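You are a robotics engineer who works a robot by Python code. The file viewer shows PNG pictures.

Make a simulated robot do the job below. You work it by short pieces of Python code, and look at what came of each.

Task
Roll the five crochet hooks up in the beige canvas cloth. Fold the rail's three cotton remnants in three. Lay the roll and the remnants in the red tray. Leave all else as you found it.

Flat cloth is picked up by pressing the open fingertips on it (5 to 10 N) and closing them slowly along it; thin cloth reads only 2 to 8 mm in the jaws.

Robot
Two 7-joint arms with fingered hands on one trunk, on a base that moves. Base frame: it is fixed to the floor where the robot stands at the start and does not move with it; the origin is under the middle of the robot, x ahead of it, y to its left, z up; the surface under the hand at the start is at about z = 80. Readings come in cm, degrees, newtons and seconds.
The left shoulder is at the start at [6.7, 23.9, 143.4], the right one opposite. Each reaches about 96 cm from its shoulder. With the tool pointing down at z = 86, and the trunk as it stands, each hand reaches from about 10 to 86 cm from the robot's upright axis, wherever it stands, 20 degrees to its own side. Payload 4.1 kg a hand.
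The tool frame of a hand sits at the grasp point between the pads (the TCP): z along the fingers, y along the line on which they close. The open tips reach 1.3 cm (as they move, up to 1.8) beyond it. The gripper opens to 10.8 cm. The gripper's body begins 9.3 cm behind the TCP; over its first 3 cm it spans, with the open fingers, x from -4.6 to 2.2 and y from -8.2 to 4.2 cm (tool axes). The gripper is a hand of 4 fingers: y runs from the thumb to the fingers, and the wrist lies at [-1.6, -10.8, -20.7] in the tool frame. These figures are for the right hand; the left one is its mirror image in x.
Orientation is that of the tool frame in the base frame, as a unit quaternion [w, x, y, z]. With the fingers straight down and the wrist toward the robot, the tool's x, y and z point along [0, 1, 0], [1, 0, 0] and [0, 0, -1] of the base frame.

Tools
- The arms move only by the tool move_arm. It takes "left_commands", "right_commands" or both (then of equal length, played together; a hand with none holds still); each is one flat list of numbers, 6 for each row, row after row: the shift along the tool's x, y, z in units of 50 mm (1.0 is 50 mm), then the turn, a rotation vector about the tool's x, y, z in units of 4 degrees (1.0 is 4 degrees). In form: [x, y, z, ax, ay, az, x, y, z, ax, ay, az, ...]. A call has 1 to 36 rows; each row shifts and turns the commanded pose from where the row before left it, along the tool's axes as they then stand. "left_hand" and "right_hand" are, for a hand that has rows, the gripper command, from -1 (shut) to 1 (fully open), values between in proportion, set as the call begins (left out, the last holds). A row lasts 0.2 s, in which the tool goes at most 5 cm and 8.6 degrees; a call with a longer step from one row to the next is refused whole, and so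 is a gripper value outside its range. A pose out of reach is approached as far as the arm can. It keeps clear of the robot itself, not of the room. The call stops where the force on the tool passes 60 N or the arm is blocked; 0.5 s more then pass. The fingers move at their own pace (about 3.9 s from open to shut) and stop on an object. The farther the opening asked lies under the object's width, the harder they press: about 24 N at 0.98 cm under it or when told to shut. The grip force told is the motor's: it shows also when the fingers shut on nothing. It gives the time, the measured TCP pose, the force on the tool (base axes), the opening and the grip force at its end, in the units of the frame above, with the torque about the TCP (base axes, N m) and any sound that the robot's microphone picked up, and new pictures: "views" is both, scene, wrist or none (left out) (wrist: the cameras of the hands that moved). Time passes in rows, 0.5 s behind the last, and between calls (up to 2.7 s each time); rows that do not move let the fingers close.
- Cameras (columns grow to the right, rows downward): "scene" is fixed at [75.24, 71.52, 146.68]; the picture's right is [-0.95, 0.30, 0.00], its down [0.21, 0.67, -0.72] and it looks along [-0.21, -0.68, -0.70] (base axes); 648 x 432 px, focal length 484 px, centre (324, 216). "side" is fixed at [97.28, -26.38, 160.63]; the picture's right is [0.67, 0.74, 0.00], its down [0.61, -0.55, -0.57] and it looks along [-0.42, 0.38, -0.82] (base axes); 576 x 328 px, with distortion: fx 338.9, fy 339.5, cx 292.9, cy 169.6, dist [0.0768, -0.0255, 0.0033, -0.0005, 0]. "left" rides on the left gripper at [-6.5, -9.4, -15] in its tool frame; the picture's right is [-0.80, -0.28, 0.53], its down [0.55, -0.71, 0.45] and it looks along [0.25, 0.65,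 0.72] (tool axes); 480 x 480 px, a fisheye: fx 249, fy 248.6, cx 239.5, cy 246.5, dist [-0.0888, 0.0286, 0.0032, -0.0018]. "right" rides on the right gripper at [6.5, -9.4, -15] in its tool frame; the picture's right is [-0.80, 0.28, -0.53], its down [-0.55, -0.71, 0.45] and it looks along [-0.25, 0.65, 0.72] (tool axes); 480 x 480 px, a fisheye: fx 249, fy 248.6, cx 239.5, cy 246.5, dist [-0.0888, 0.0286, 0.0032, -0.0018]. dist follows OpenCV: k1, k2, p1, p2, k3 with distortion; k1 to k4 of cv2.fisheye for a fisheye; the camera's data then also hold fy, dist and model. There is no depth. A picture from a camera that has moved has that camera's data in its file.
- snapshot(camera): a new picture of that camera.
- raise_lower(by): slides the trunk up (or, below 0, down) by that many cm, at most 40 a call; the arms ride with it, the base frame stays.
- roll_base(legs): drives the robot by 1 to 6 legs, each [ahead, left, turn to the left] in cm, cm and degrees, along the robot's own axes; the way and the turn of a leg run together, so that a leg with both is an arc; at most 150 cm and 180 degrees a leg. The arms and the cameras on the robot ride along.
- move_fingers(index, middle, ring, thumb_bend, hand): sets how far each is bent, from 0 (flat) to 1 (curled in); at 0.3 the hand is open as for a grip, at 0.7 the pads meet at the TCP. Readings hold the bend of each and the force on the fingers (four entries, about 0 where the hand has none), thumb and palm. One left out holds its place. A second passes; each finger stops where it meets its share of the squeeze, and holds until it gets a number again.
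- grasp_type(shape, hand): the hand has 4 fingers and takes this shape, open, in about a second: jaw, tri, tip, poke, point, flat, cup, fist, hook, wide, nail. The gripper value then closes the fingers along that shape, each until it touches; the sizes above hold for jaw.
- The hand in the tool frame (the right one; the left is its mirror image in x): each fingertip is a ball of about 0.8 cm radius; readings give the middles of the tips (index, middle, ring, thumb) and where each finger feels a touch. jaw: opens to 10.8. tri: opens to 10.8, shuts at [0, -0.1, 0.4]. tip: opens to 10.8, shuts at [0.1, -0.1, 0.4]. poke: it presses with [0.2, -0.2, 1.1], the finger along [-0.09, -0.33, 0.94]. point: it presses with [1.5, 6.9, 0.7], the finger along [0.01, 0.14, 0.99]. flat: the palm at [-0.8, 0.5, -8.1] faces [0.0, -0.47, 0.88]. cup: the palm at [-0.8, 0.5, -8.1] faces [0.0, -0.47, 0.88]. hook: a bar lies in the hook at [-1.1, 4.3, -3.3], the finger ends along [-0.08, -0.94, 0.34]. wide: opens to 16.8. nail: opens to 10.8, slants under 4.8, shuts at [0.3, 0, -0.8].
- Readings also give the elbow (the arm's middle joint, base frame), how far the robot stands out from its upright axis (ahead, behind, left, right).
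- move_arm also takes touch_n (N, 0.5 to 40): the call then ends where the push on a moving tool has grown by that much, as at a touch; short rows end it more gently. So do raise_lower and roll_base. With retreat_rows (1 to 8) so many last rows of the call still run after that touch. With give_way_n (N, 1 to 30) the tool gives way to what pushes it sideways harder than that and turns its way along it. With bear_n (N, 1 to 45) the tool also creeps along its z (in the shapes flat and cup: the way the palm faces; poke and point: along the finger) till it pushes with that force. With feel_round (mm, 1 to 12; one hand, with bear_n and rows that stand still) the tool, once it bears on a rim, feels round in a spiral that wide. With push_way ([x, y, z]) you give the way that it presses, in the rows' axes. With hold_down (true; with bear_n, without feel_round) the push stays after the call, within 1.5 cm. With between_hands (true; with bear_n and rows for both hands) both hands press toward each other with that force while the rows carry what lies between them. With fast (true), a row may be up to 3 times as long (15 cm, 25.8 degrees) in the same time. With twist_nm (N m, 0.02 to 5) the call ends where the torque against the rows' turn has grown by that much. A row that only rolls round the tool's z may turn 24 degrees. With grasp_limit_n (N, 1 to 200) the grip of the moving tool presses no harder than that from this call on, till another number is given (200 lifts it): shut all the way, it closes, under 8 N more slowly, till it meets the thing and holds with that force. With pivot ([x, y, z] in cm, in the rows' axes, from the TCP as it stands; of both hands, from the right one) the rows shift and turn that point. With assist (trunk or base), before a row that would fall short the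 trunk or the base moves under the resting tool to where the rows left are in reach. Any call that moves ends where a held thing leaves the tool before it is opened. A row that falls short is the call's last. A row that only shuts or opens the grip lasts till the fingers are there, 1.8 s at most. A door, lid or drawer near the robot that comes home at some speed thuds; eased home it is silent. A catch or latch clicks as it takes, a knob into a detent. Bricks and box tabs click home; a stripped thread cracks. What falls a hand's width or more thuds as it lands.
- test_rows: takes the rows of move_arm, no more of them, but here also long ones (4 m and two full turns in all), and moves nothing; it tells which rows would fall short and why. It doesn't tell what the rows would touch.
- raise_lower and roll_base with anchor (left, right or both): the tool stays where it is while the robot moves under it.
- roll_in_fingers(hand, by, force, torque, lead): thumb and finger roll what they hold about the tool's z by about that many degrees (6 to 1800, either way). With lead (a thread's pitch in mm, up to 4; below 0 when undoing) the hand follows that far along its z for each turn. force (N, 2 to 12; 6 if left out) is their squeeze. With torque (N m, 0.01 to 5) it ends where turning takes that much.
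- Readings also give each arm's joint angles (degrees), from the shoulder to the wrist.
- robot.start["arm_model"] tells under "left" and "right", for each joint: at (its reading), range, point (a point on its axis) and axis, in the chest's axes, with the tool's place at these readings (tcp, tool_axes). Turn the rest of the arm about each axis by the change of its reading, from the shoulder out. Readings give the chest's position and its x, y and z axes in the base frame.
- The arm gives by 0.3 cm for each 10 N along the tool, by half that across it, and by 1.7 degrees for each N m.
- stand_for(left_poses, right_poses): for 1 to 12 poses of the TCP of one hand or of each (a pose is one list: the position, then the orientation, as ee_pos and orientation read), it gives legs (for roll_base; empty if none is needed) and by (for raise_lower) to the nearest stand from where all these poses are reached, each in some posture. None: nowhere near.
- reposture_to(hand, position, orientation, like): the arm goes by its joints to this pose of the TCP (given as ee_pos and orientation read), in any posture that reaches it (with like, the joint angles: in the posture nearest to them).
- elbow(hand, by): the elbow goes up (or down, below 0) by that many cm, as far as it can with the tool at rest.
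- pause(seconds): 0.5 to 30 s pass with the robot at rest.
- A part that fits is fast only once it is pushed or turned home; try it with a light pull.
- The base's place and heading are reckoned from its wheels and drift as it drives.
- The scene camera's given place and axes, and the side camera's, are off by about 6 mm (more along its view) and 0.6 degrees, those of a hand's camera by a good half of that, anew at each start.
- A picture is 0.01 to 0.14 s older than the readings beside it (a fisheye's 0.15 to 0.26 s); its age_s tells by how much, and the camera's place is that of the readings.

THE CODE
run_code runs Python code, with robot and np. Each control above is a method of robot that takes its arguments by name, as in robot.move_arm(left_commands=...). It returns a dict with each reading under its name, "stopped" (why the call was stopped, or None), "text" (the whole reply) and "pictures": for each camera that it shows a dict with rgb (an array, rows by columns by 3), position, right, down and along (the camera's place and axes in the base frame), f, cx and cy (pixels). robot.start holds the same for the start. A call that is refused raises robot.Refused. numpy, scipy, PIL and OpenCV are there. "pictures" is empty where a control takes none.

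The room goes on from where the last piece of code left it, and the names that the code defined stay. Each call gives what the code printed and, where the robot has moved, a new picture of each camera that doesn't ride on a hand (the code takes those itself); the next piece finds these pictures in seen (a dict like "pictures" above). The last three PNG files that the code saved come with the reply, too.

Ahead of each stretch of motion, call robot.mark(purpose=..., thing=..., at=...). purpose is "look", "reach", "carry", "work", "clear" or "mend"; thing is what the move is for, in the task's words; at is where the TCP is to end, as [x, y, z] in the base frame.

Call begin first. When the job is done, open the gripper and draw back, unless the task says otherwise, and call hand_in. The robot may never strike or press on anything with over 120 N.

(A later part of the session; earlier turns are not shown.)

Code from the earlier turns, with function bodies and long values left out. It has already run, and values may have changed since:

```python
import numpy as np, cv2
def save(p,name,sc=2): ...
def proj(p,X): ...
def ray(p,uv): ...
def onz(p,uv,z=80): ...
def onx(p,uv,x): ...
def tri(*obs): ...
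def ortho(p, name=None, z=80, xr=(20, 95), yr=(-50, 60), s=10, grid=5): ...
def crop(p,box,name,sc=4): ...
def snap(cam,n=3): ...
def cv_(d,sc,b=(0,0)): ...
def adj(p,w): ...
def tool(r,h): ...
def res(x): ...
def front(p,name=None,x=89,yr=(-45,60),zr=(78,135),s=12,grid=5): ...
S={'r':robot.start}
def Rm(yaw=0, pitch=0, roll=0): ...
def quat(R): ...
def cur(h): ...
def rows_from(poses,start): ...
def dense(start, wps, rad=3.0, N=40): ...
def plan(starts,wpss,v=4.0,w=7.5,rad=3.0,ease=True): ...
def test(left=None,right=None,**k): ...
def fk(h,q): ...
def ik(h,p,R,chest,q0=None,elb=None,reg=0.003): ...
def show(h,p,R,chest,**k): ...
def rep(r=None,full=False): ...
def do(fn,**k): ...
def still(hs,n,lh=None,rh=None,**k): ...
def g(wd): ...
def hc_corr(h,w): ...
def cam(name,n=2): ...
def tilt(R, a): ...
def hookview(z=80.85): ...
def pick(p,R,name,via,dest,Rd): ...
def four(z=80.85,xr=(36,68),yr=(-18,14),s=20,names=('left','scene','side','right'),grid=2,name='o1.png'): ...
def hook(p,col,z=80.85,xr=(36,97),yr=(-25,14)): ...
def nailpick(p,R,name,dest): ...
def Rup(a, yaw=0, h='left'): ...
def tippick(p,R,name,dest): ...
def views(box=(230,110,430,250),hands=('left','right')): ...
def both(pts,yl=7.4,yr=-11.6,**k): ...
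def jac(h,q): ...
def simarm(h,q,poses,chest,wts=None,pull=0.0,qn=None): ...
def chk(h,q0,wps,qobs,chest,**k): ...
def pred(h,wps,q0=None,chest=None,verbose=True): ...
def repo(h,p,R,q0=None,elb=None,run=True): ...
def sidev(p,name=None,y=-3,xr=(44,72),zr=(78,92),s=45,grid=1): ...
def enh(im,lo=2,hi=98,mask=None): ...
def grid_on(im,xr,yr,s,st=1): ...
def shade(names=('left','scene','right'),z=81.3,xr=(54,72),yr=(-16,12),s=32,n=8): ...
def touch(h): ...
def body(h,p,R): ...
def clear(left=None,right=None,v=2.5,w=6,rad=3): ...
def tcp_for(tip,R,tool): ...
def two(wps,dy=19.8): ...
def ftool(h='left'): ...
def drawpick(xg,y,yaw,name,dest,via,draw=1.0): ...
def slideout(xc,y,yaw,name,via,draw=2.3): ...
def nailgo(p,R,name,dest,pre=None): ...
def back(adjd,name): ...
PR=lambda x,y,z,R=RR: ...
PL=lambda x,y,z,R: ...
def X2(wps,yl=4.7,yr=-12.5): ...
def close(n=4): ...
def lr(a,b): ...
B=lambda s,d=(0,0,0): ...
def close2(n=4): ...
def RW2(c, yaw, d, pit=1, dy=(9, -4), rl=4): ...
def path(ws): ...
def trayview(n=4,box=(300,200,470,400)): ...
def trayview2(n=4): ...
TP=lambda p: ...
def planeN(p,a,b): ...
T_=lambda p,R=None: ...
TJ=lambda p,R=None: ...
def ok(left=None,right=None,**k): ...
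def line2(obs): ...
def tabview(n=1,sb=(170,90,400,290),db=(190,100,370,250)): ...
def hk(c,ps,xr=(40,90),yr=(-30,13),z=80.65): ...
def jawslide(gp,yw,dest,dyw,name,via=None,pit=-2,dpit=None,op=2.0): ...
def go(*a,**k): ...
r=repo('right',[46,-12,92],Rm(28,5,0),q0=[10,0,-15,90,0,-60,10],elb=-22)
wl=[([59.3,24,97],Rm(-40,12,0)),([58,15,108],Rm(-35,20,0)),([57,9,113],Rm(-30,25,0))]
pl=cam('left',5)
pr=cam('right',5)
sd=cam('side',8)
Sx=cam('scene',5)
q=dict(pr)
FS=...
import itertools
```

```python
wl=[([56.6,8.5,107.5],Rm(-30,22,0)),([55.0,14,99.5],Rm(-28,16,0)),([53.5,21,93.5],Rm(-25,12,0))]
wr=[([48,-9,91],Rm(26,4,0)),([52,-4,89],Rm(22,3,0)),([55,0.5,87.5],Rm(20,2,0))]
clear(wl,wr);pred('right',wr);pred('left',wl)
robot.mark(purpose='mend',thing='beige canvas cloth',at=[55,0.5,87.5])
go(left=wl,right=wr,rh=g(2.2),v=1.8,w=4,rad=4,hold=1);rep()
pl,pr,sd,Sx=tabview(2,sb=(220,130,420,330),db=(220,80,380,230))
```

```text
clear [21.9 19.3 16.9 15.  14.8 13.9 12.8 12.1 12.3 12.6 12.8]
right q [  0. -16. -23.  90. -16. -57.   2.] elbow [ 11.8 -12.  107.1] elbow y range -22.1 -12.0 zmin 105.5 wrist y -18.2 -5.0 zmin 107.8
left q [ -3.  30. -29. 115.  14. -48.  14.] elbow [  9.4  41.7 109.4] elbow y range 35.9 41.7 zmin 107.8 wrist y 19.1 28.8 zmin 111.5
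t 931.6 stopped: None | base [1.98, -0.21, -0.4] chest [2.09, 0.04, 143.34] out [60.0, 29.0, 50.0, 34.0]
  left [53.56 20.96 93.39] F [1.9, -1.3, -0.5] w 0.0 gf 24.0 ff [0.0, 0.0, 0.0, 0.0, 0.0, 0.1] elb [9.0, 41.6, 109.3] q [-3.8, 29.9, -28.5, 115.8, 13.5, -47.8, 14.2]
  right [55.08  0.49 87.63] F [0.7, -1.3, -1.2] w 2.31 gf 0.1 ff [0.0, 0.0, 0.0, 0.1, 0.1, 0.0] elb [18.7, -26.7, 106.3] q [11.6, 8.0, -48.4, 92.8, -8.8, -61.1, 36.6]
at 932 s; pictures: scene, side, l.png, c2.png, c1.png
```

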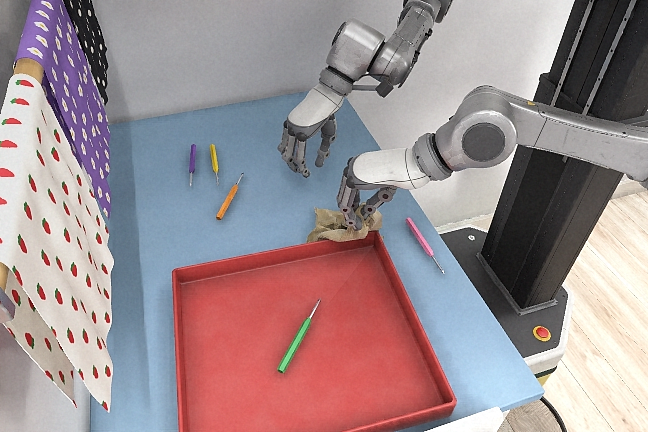

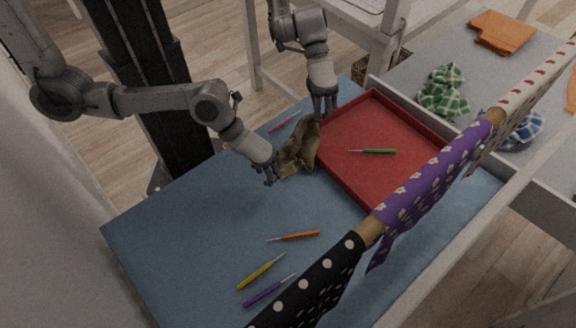

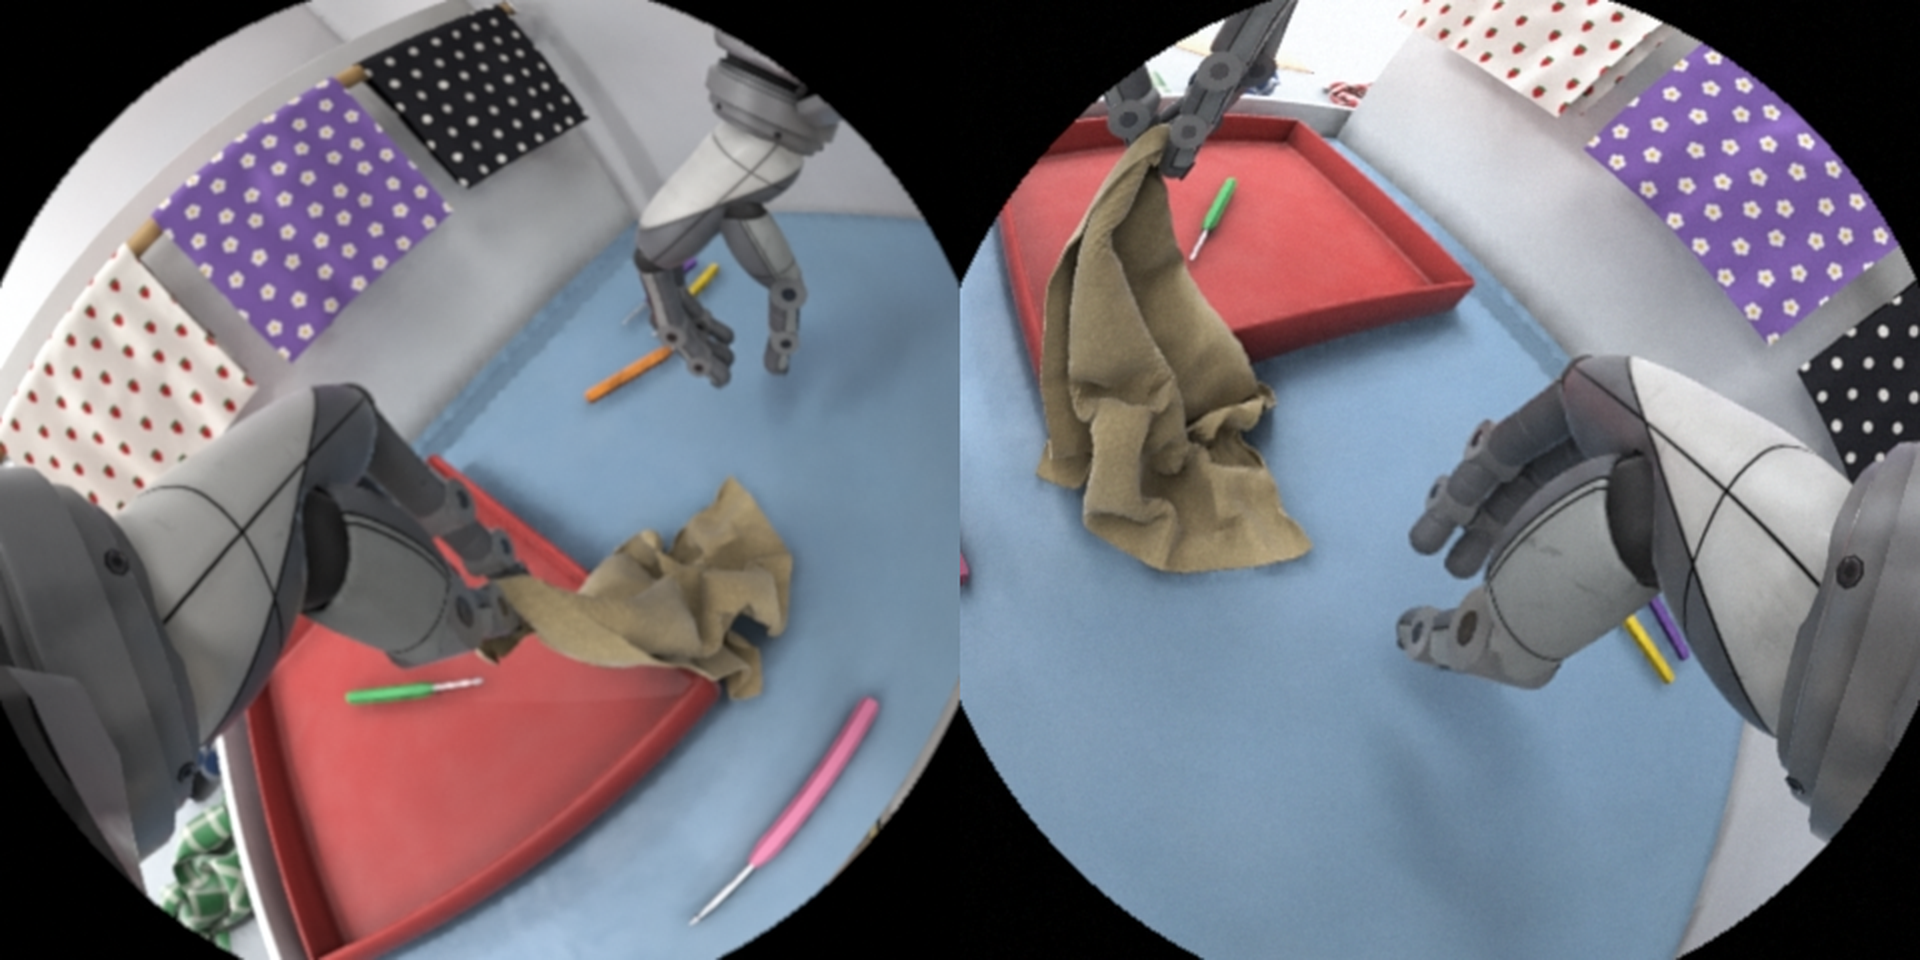

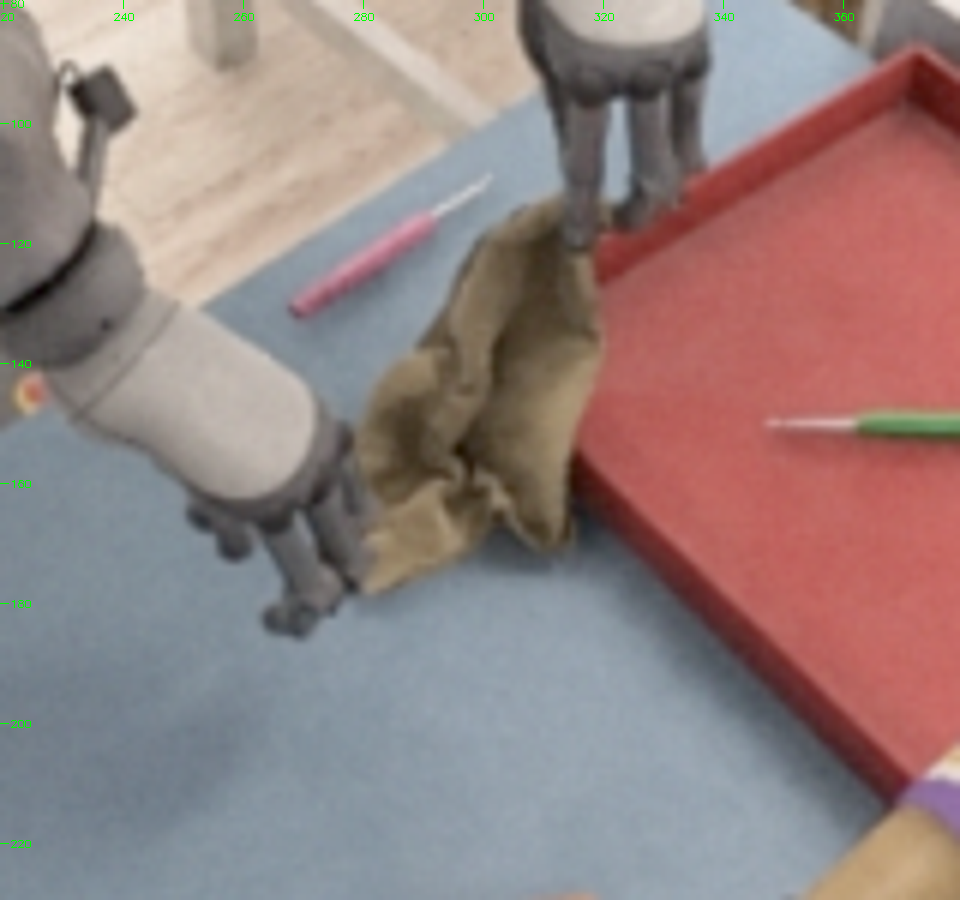

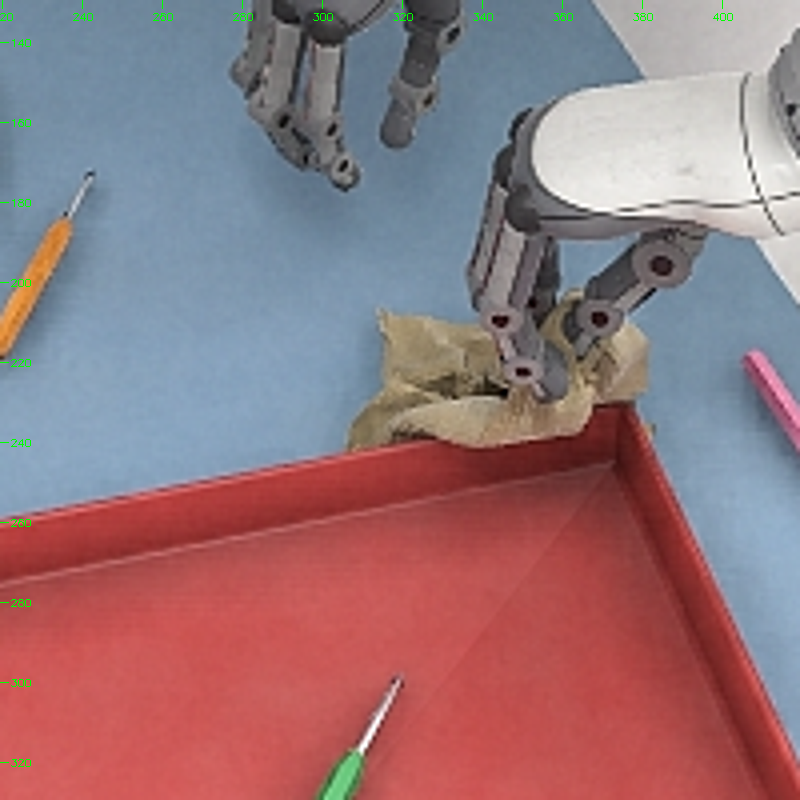

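```python
ps=four(z=80.2,xr=(42,64),yr=(0,20),s=30,names=('left','scene','right'),grid=1)
print(tri((ps[0],(365,238.5)),(ps[2],(175.5,274)),(ps[1],(314.5,207))))
```

```text
(array([55.96,  5.1 , 80.82]), [0.1, 0.08, 0.04])
at 936 s; pictures: o1.png
```

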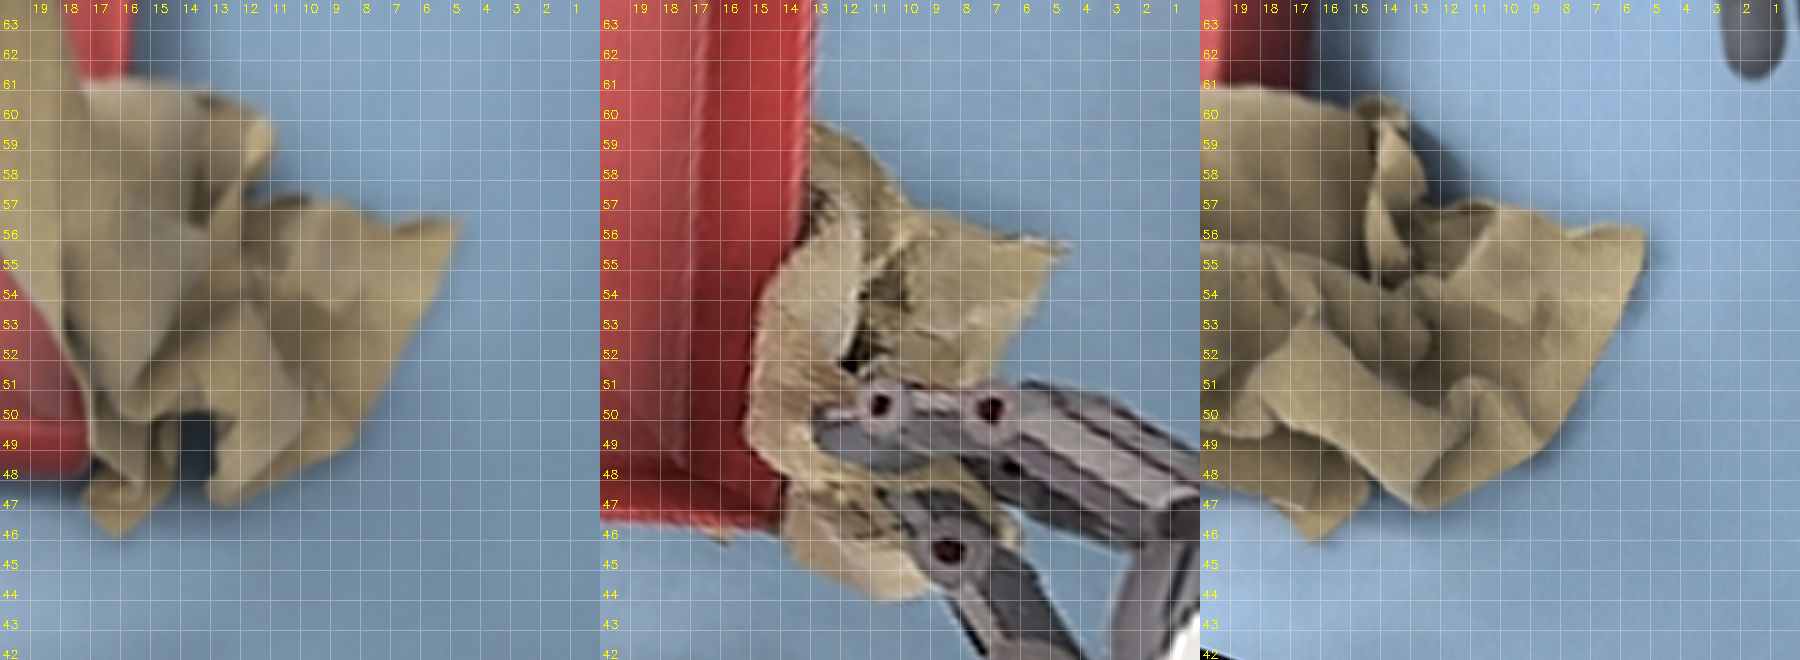

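```python
RG=Rm(22,2,0)
wr=[([54.6,7.0,84.6],RG),([54.5,7.95,83.0],RG),([54.5,7.95,81.65],RG)]
clear(None,wr)
robot.mark(purpose='reach',thing='corner of the beige canvas cloth',at=[54.5,7.95,81.6])
go(right=wr,rh=g(2.0),v=1.8,w=4,rad=1.0)
still(['right'],3,bear_n=4.5)
still(['right'],1,rh=-1,grasp_limit_n=15,bear_n=4.5);rep(full=True)
q,Q=cur('right')
robot.mark(purpose='mend',thing='beige canvas cloth',at=[54.5,6.5,85.5])
go(right=[(q+[0,-0.3,2],Q),([54.5,6.5,85.5],Q)],v=1.2,rad=1,ease=False);rep()
pl,pr,sd,Sx=tabview(2,sb=(220,130,420,330),db=(220,80,380,230))
```

```text
clear [12.  10.6  9.3  8.4  8.4  8.7]
t 941.1 stopped: None | base [1.98, -0.21, -0.4] chest [2.1, 0.08, 143.36] out [58.0, 29.0, 50.0, 31.0]
  left [53.58 20.97 93.4 ] F [1.9, -0.4, 0.1] w 0.0 gf 23.9 ff [0.0, 0.1, 0.0, 0.1, 0.0, 0.0] elb [9.1, 41.6, 109.3] q [-3.7, 29.9, -28.5, 115.8, 13.5, -47.9, 14.2]
     tips [[53.63, 19.82, 93.02], [54.33, 22.15, 93.0], [54.66, 23.45, 93.35], [53.02, 21.12, 92.97]] tool [[-1.02, 0.44, 0.49], [1.39, 0.09, 0.42], [2.7, -0.07, 0.02], [-0.1, -0.65, 0.3]] [0.68, 0.72, 0.72, 0.7]
  right [54.47  8.02 81.34] F [1.3, -0.2, 0.3] w 0.0 gf 14.8 ff [0.0, 0.1, 0.0, 0.1, 0.0, 0.1] elb [21.7, -22.4, 107.1] q [17.2, 2.5, -57.7, 73.9, -13.1, -51.1, 49.4]
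     tips [[54.28, 9.17, 80.99], [54.66, 7.01, 81.05], [55.51, 5.46, 81.24], [54.15, 8.07, 81.07]] tool [[1.14, 0.24, 0.36], [-1.01, -0.21, 0.28], [-2.76, 0.01, 0.09], [0.17, -0.29, 0.26]] [0.69, 0.72, 0.71, 0.7]
t 942.5 stopped: None | base [1.98, -0.21, -0.4] chest [2.1, 0.05, 143.36] out [58.0, 29.0, 50.0, 32.0]
  left [53.57 20.95 93.4 ] F [1.7, -0.5, 0.1] w 0.0 gf 24.2 ff [0.0, 0.0, 0.1, 0.0, 0.1, 0.0] elb [9.0, 41.6, 109.4] q [-3.8, 29.9, -28.5, 115.8, 13.5, -47.8, 14.2]
  right [54.46  6.46 85.51] F [2.7, -2.0, -2.7] w 0.0 gf 3.6 ff [0.0, 0.1, 0.0, 0.0, 0.1, 0.0] elb [21.5, -24.5, 107.1] q [16.6, 5.5, -56.5, 84.3, -10.1, -58.1, 45.7]
at 943 s; pictures: scene, side, l.png, c2.png, c1.png
```

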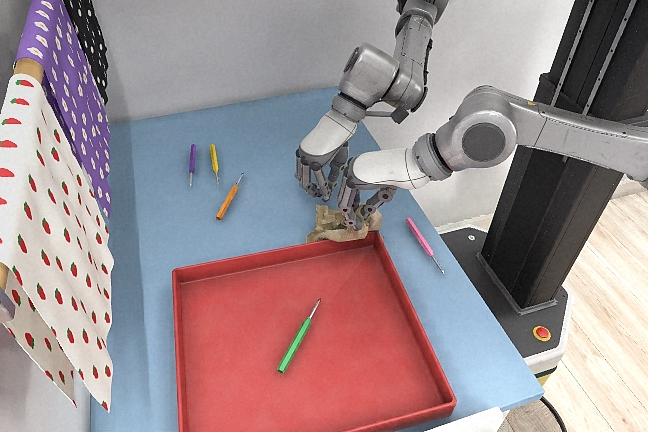

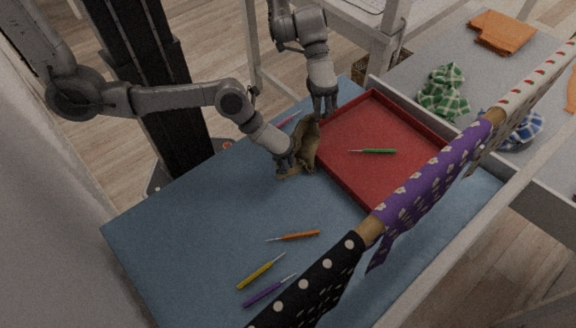

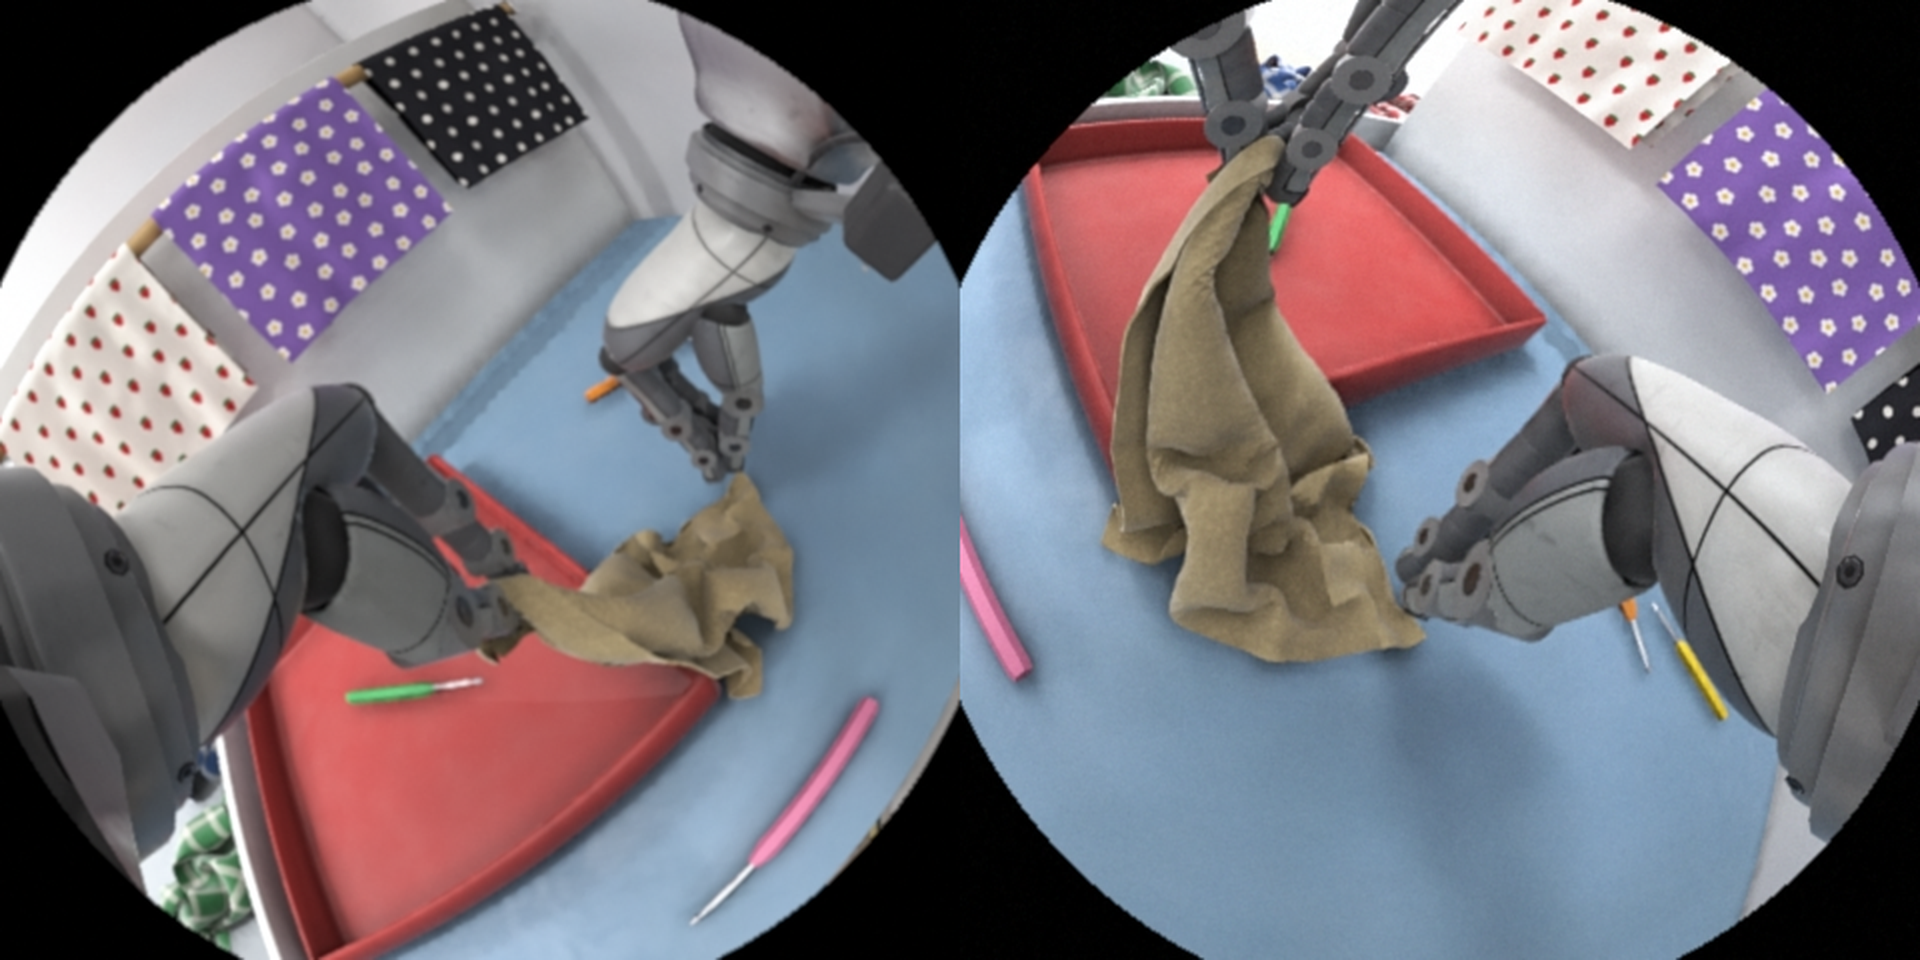

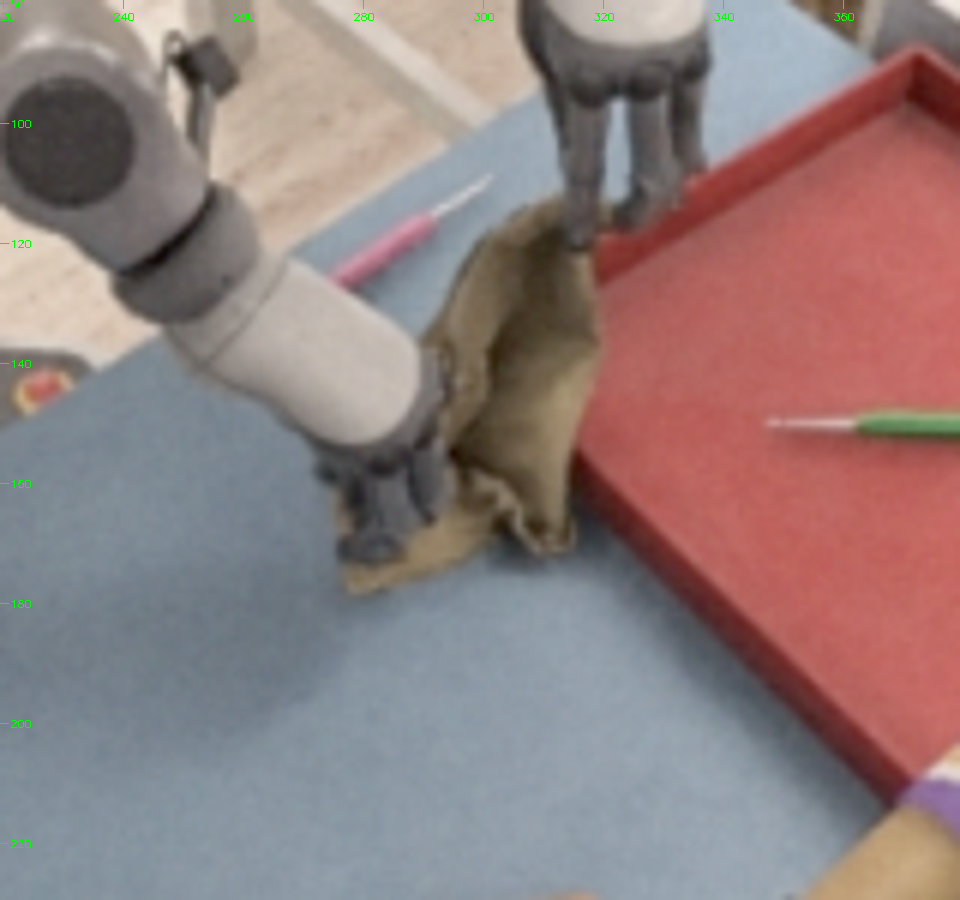

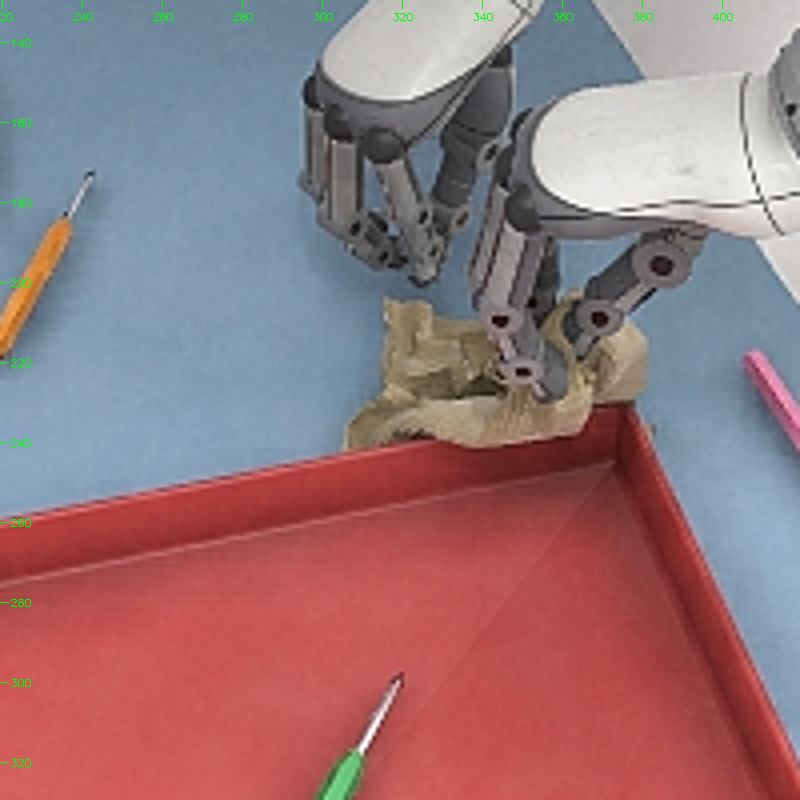

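```python
ps=four(z=80.2,xr=(44,62),yr=(1,17),s=36,names=('left','scene','right'),grid=1)
rep(full=True)
```

```text
t 942.5 stopped: None | base [1.98, -0.21, -0.4] chest [2.1, 0.05, 143.36] out [58.0, 29.0, 50.0, 32.0]
  left [53.57 20.95 93.4 ] F [1.7, -0.5, 0.1] w 0.0 gf 24.2 ff [0.0, 0.0, 0.1, 0.0, 0.1, 0.0] elb [9.0, 41.6, 109.4] q [-3.8, 29.9, -28.5, 115.8, 13.5, -47.8, 14.2]
     tips [[53.63, 19.8, 93.02], [54.32, 22.13, 93.0], [54.65, 23.43, 93.35], [53.01, 21.1, 92.97]] tool [[-1.02, 0.44, 0.49], [1.39, 0.09, 0.42], [2.7, -0.07, 0.02], [-0.1, -0.65, 0.3]] [0.68, 0.72, 0.72, 0.7]
  right [54.46  6.46 85.51] F [2.7, -2.0, -2.7] w 0.0 gf 3.6 ff [0.0, 0.1, 0.0, 0.0, 0.1, 0.0] elb [21.5, -24.5, 107.1] q [16.6, 5.5, -56.5, 84.3, -10.1, -58.1, 45.7]
     tips [[54.62, 7.46, 85.03], [54.86, 5.54, 85.18], [55.83, 4.1, 85.52], [53.89, 6.5, 85.08]] tool [[0.87, 0.5, 0.5], [-1.01, 0.02, 0.33], [-2.7, 0.4, -0.01], [0.25, -0.53, 0.41]] [0.68, 0.72, 0.71, 0.7]
at 947 s; pictures: o1.png
```

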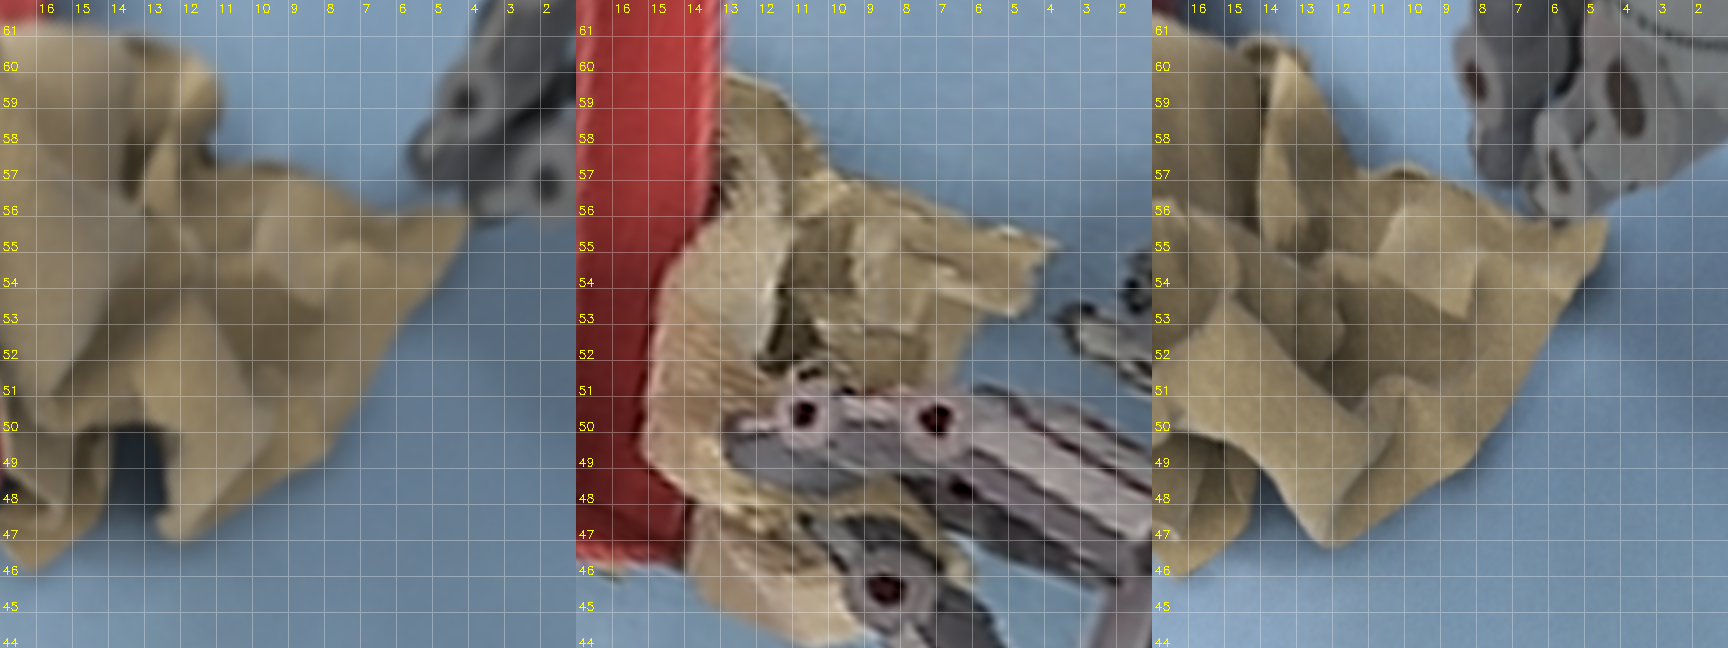

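```python
RG=Rm(20,2,0)
wr=[([54.1,7.9,84.0],RG),([54.05,8.25,82.8],RG),([54.05,8.25,81.65],RG)]
robot.mark(purpose='mend',thing='corner of the beige canvas cloth',at=[54.05,8.25,81.6])
go(right=wr,rh=g(3.0),v=0.8,w=4,rad=1.0)
still(['right'],2,bear_n=6);rep(full=True)
still(['right'],1,rh=-1,grasp_limit_n=7,bear_n=6);rep(full=True)
pl=cam('left',3);pr=cam('right',3)
save(np.hstack([pl['rgb'][200:340,290:430],pr['rgb'][230:370,150:290]]),'l.png',6)
```

```text
t 949.8 stopped: None | base [1.98, -0.21, -0.4] chest [2.07, 0.07, 143.36] out [59.0, 29.0, 50.0, 31.0]
  left [53.56 20.96 93.39] F [1.9, -0.6, 0.2] w 0.0 gf 23.6 ff [0.0, 0.1, 0.0, 0.1, 0.0, 0.1] elb [9.1, 41.6, 109.3] q [-3.7, 29.9, -28.5, 115.7, 13.5, -47.8, 14.2]
     tips [[53.62, 19.81, 93.01], [54.31, 22.14, 92.99], [54.64, 23.44, 93.34], [53.0, 21.11, 92.96]] tool [[-1.02, 0.44, 0.49], [1.39, 0.09, 0.42], [2.7, -0.07, 0.02], [-0.1, -0.65, 0.3]] [0.68, 0.72, 0.72, 0.7]
  right [54.07  8.25 81.43] F [3.1, -2.5, 2.0] w 3.1 gf 0.0 ff [0.1, 0.0, 0.0, 0.0, 0.0, 0.0] elb [21.0, -21.7, 107.0] q [16.2, 1.3, -56.8, 73.8, -15.0, -52.3, 50.2]
     tips [[55.89, 9.91, 81.08], [56.53, 8.11, 81.1], [57.22, 6.36, 81.49], [51.9, 7.29, 81.04]] tool [[0.93, 2.27, 0.42], [-0.98, 2.25, 0.39], [-2.86, 2.31, 0.0], [-0.15, -2.38, 0.32]] [0.59, 0.59, 0.59, 0.58]
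t 952.4 stopped: None | base [1.98, -0.21, -0.4] chest [2.0, 0.06, 143.36] out [57.0, 29.0, 50.0, 31.0]
  left [53.55 20.95 93.41] F [1.6, -0.2, 0.2] w 0.0 gf 23.6 ff [0.0, 0.1, 0.0, 0.0, 0.0, 0.0] elb [9.1, 41.6, 109.3] q [-3.7, 29.9, -28.6, 115.7, 13.5, -47.8, 14.2]
     tips [[53.61, 19.8, 93.03], [54.3, 22.13, 93.01], [54.63, 23.43, 93.36], [52.99, 21.1, 92.98]] tool [[-1.02, 0.44, 0.49], [1.39, 0.09, 0.42], [2.7, -0.07, 0.02], [-0.1, -0.65, 0.3]] [0.68, 0.72, 0.72, 0.7]
  right [54.13  8.33 81.45] F [2.3, -3.4, 6.6] w 0.0 gf 6.8 ff [0.0, 0.0, 0.1, 0.0, 0.0, 0.0] elb [21.1, -21.6, 107.0] q [16.3, 1.2, -56.8, 73.5, -15.0, -52.1, 50.2]
     tips [[53.99, 9.31, 81.06], [54.48, 7.51, 80.95], [55.16, 5.8, 81.36], [53.07, 8.07, 81.02]] tool [[0.97, 0.19, 0.4], [-0.89, 0.03, 0.5], [-2.73, 0.09, 0.08], [0.12, -1.1, 0.39]] [0.71, 0.71, 0.71, 0.7]
at 953 s; pictures: scene, side, l.png
```

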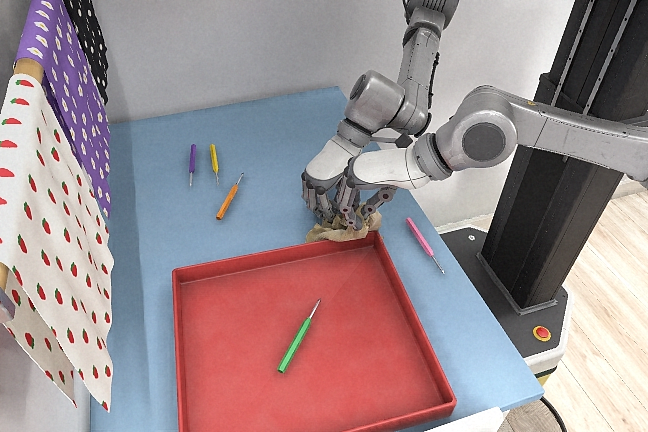

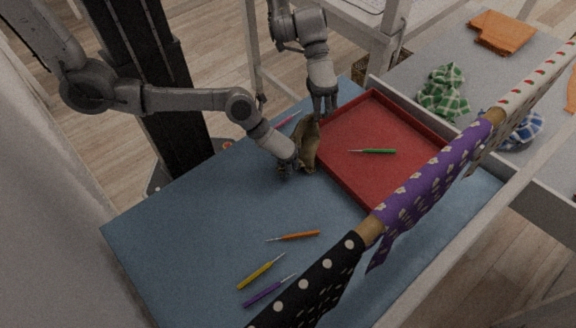

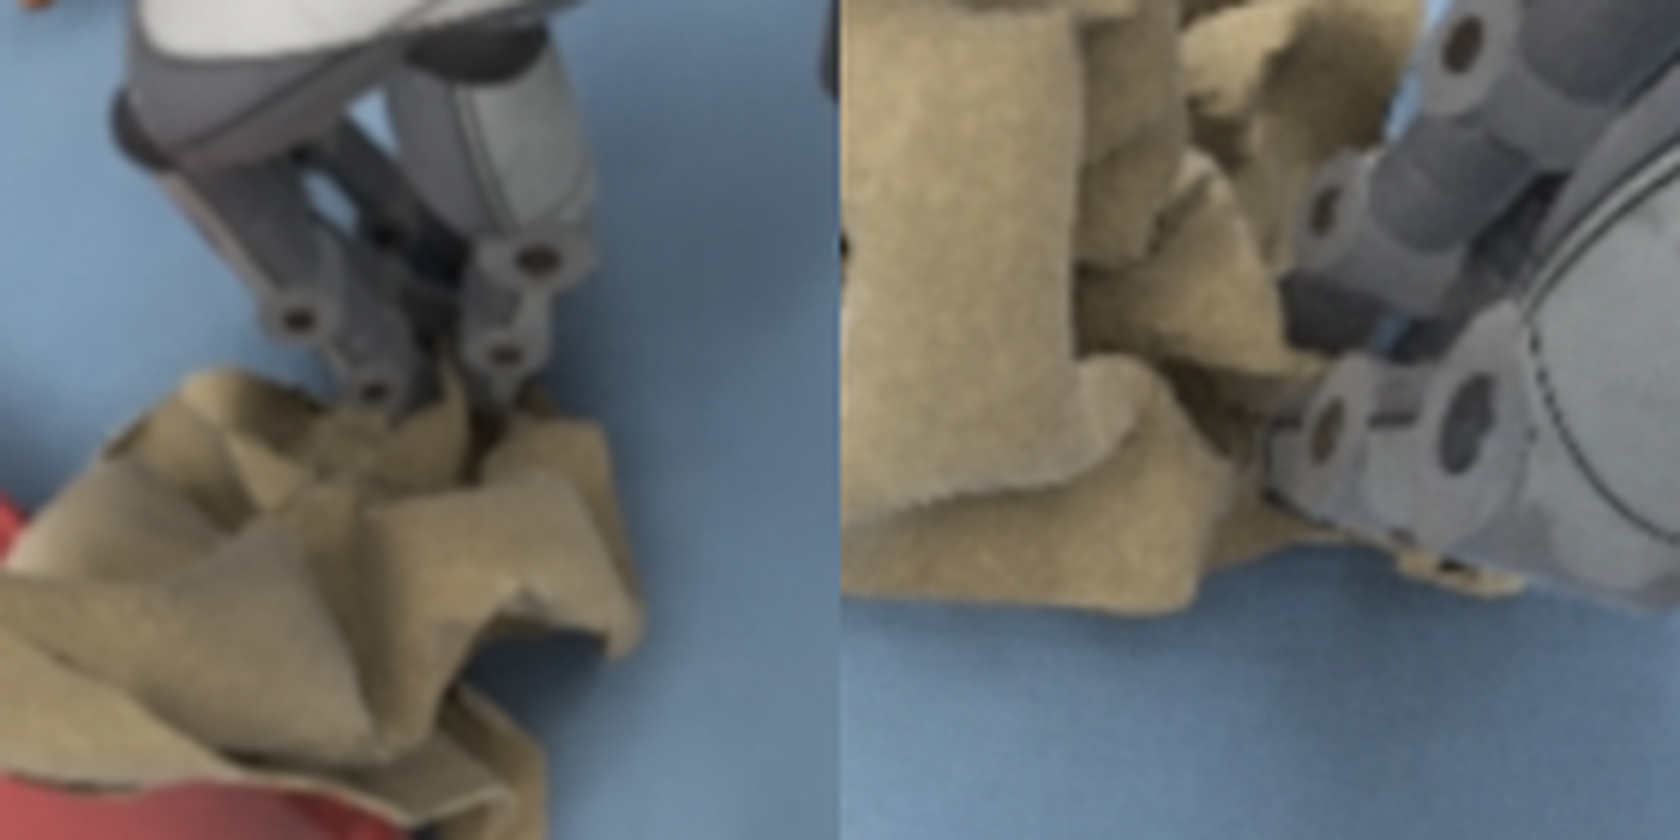

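```python
q,Q=cur('right')
robot.mark(purpose='mend',thing='beige canvas cloth',at=[55,-2,122])
go(right=[(q+[0,0,1.5],Q),(q+[0,-1,5],Q)],rh=-1,grasp_limit_n=14,v=0.9,rad=1,ease=False);rep(full=True)
if S['r']['right_grip_force']>10:
    wr=[([55,1,96],Rm(15,10,0)),([55,-2,110],Rm(10,20,0))]
    wl=[([53.5,21,97],Rm(-25,14,0)),([53,20,103],Rm(-25,18,0))]
    clear(wl,wr);pred('right',wr)
    go(left=wl,right=wr,v=2.0,w=4,rad=4);rep(full=True)
pl,pr,sd,Sx=tabview(2,sb=(220,30,420,280),db=(200,50,380,230))
```

```text
t 954.7 stopped: None | base [1.98, -0.21, -0.4] chest [2.1, 0.07, 143.36] out [57.0, 29.0, 50.0, 31.0]
  left [53.57 20.96 93.4 ] F [2.0, 0.5, 0.5] w 0.0 gf 24.1 ff [0.0, 0.0, 0.1, 0.0, 0.1, 0.0] elb [9.0, 41.6, 109.3] q [-3.8, 29.9, -28.5, 115.8, 13.5, -47.8, 14.2]
     tips [[53.62, 19.81, 93.02], [54.32, 22.14, 93.0], [54.65, 23.44, 93.35], [53.01, 21.11, 92.97]] tool [[-1.02, 0.44, 0.49], [1.39, 0.09, 0.42], [2.7, -0.07, 0.02], [-0.1, -0.65, 0.3]] [0.68, 0.72, 0.72, 0.7]
  right [54.1   7.22 86.13] F [0.6, 0.7, -2.1] w 0.0 gf 13.9 ff [0.1, 0.0, 0.0, 0.1, 0.1, 0.0] elb [20.9, -23.2, 106.9] q [15.7, 3.5, -55.5, 84.5, -12.0, -60.2, 45.9]
     tips [[54.01, 8.1, 85.78], [54.53, 6.46, 85.79], [55.13, 4.69, 86.05], [53.04, 6.96, 85.71]] tool [[0.85, 0.21, 0.36], [-0.86, 0.13, 0.34], [-2.73, 0.09, 0.08], [0.12, -1.1, 0.39]] [0.71, 0.71, 0.71, 0.69]
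clear [ 7.2  7.8  8.7  9.7 10.7 11.3 11.6 12.  12.4 13.  13.6 13.9]
right q [ 14.  11. -49. 123. -22. -82.  43.] elbow [ 20.6 -28.1 107. ] elbow y range -28.4 -23.6 zmin 106.6 wrist y -6.6 1.2 zmin 107.5
t 958.3 stopped: None | base [1.98, -0.21, -0.4] chest [2.08, 0.03, 143.34] out [57.0, 29.0, 51.0, 38.0]
  left [ 53.01  20.   103.03] F [1.6, -0.6, 1.0] w 0.0 gf 24.2 ff [0.1, 0.0, 0.0, 0.1, 0.1, 0.0] elb [9.2, 43.0, 110.1] q [-3.6, 32.0, -26.1, 129.6, 12.8, -55.7, 17.8]
     tips [[53.09, 18.84, 102.7], [53.79, 21.17, 102.66], [54.09, 22.47, 102.99], [52.49, 20.13, 102.55]] tool [[-1.02, 0.44, 0.49], [1.39, 0.09, 0.42], [2.7, -0.07, 0.02], [-0.1, -0.65, 0.3]] [0.68, 0.72, 0.72, 0.7]
  right [ 54.99  -1.94 110.02] F [1.0, -0.6, -3.2] w 0.0 gf 13.7 ff [0.1, 0.0, 0.1, 0.0, 0.0, 0.0] elb [22.7, -30.7, 108.1] q [17.7, 14.8, -52.7, 123.7, -20.4, -83.8, 49.3]
     tips [[55.16, -1.05, 109.76], [55.41, -2.75, 109.59], [55.57, -4.61, 109.97], [54.27, -1.89, 109.28]] tool [[0.85, 0.21, 0.36], [-0.87, 0.11, 0.5], [-2.73, 0.09, 0.08], [0.17, -0.91, 0.46]] [0.7, 0.71, 0.71, 0.7]
at 959 s; pictures: scene, side, l.png, c2.png, c1.png
```

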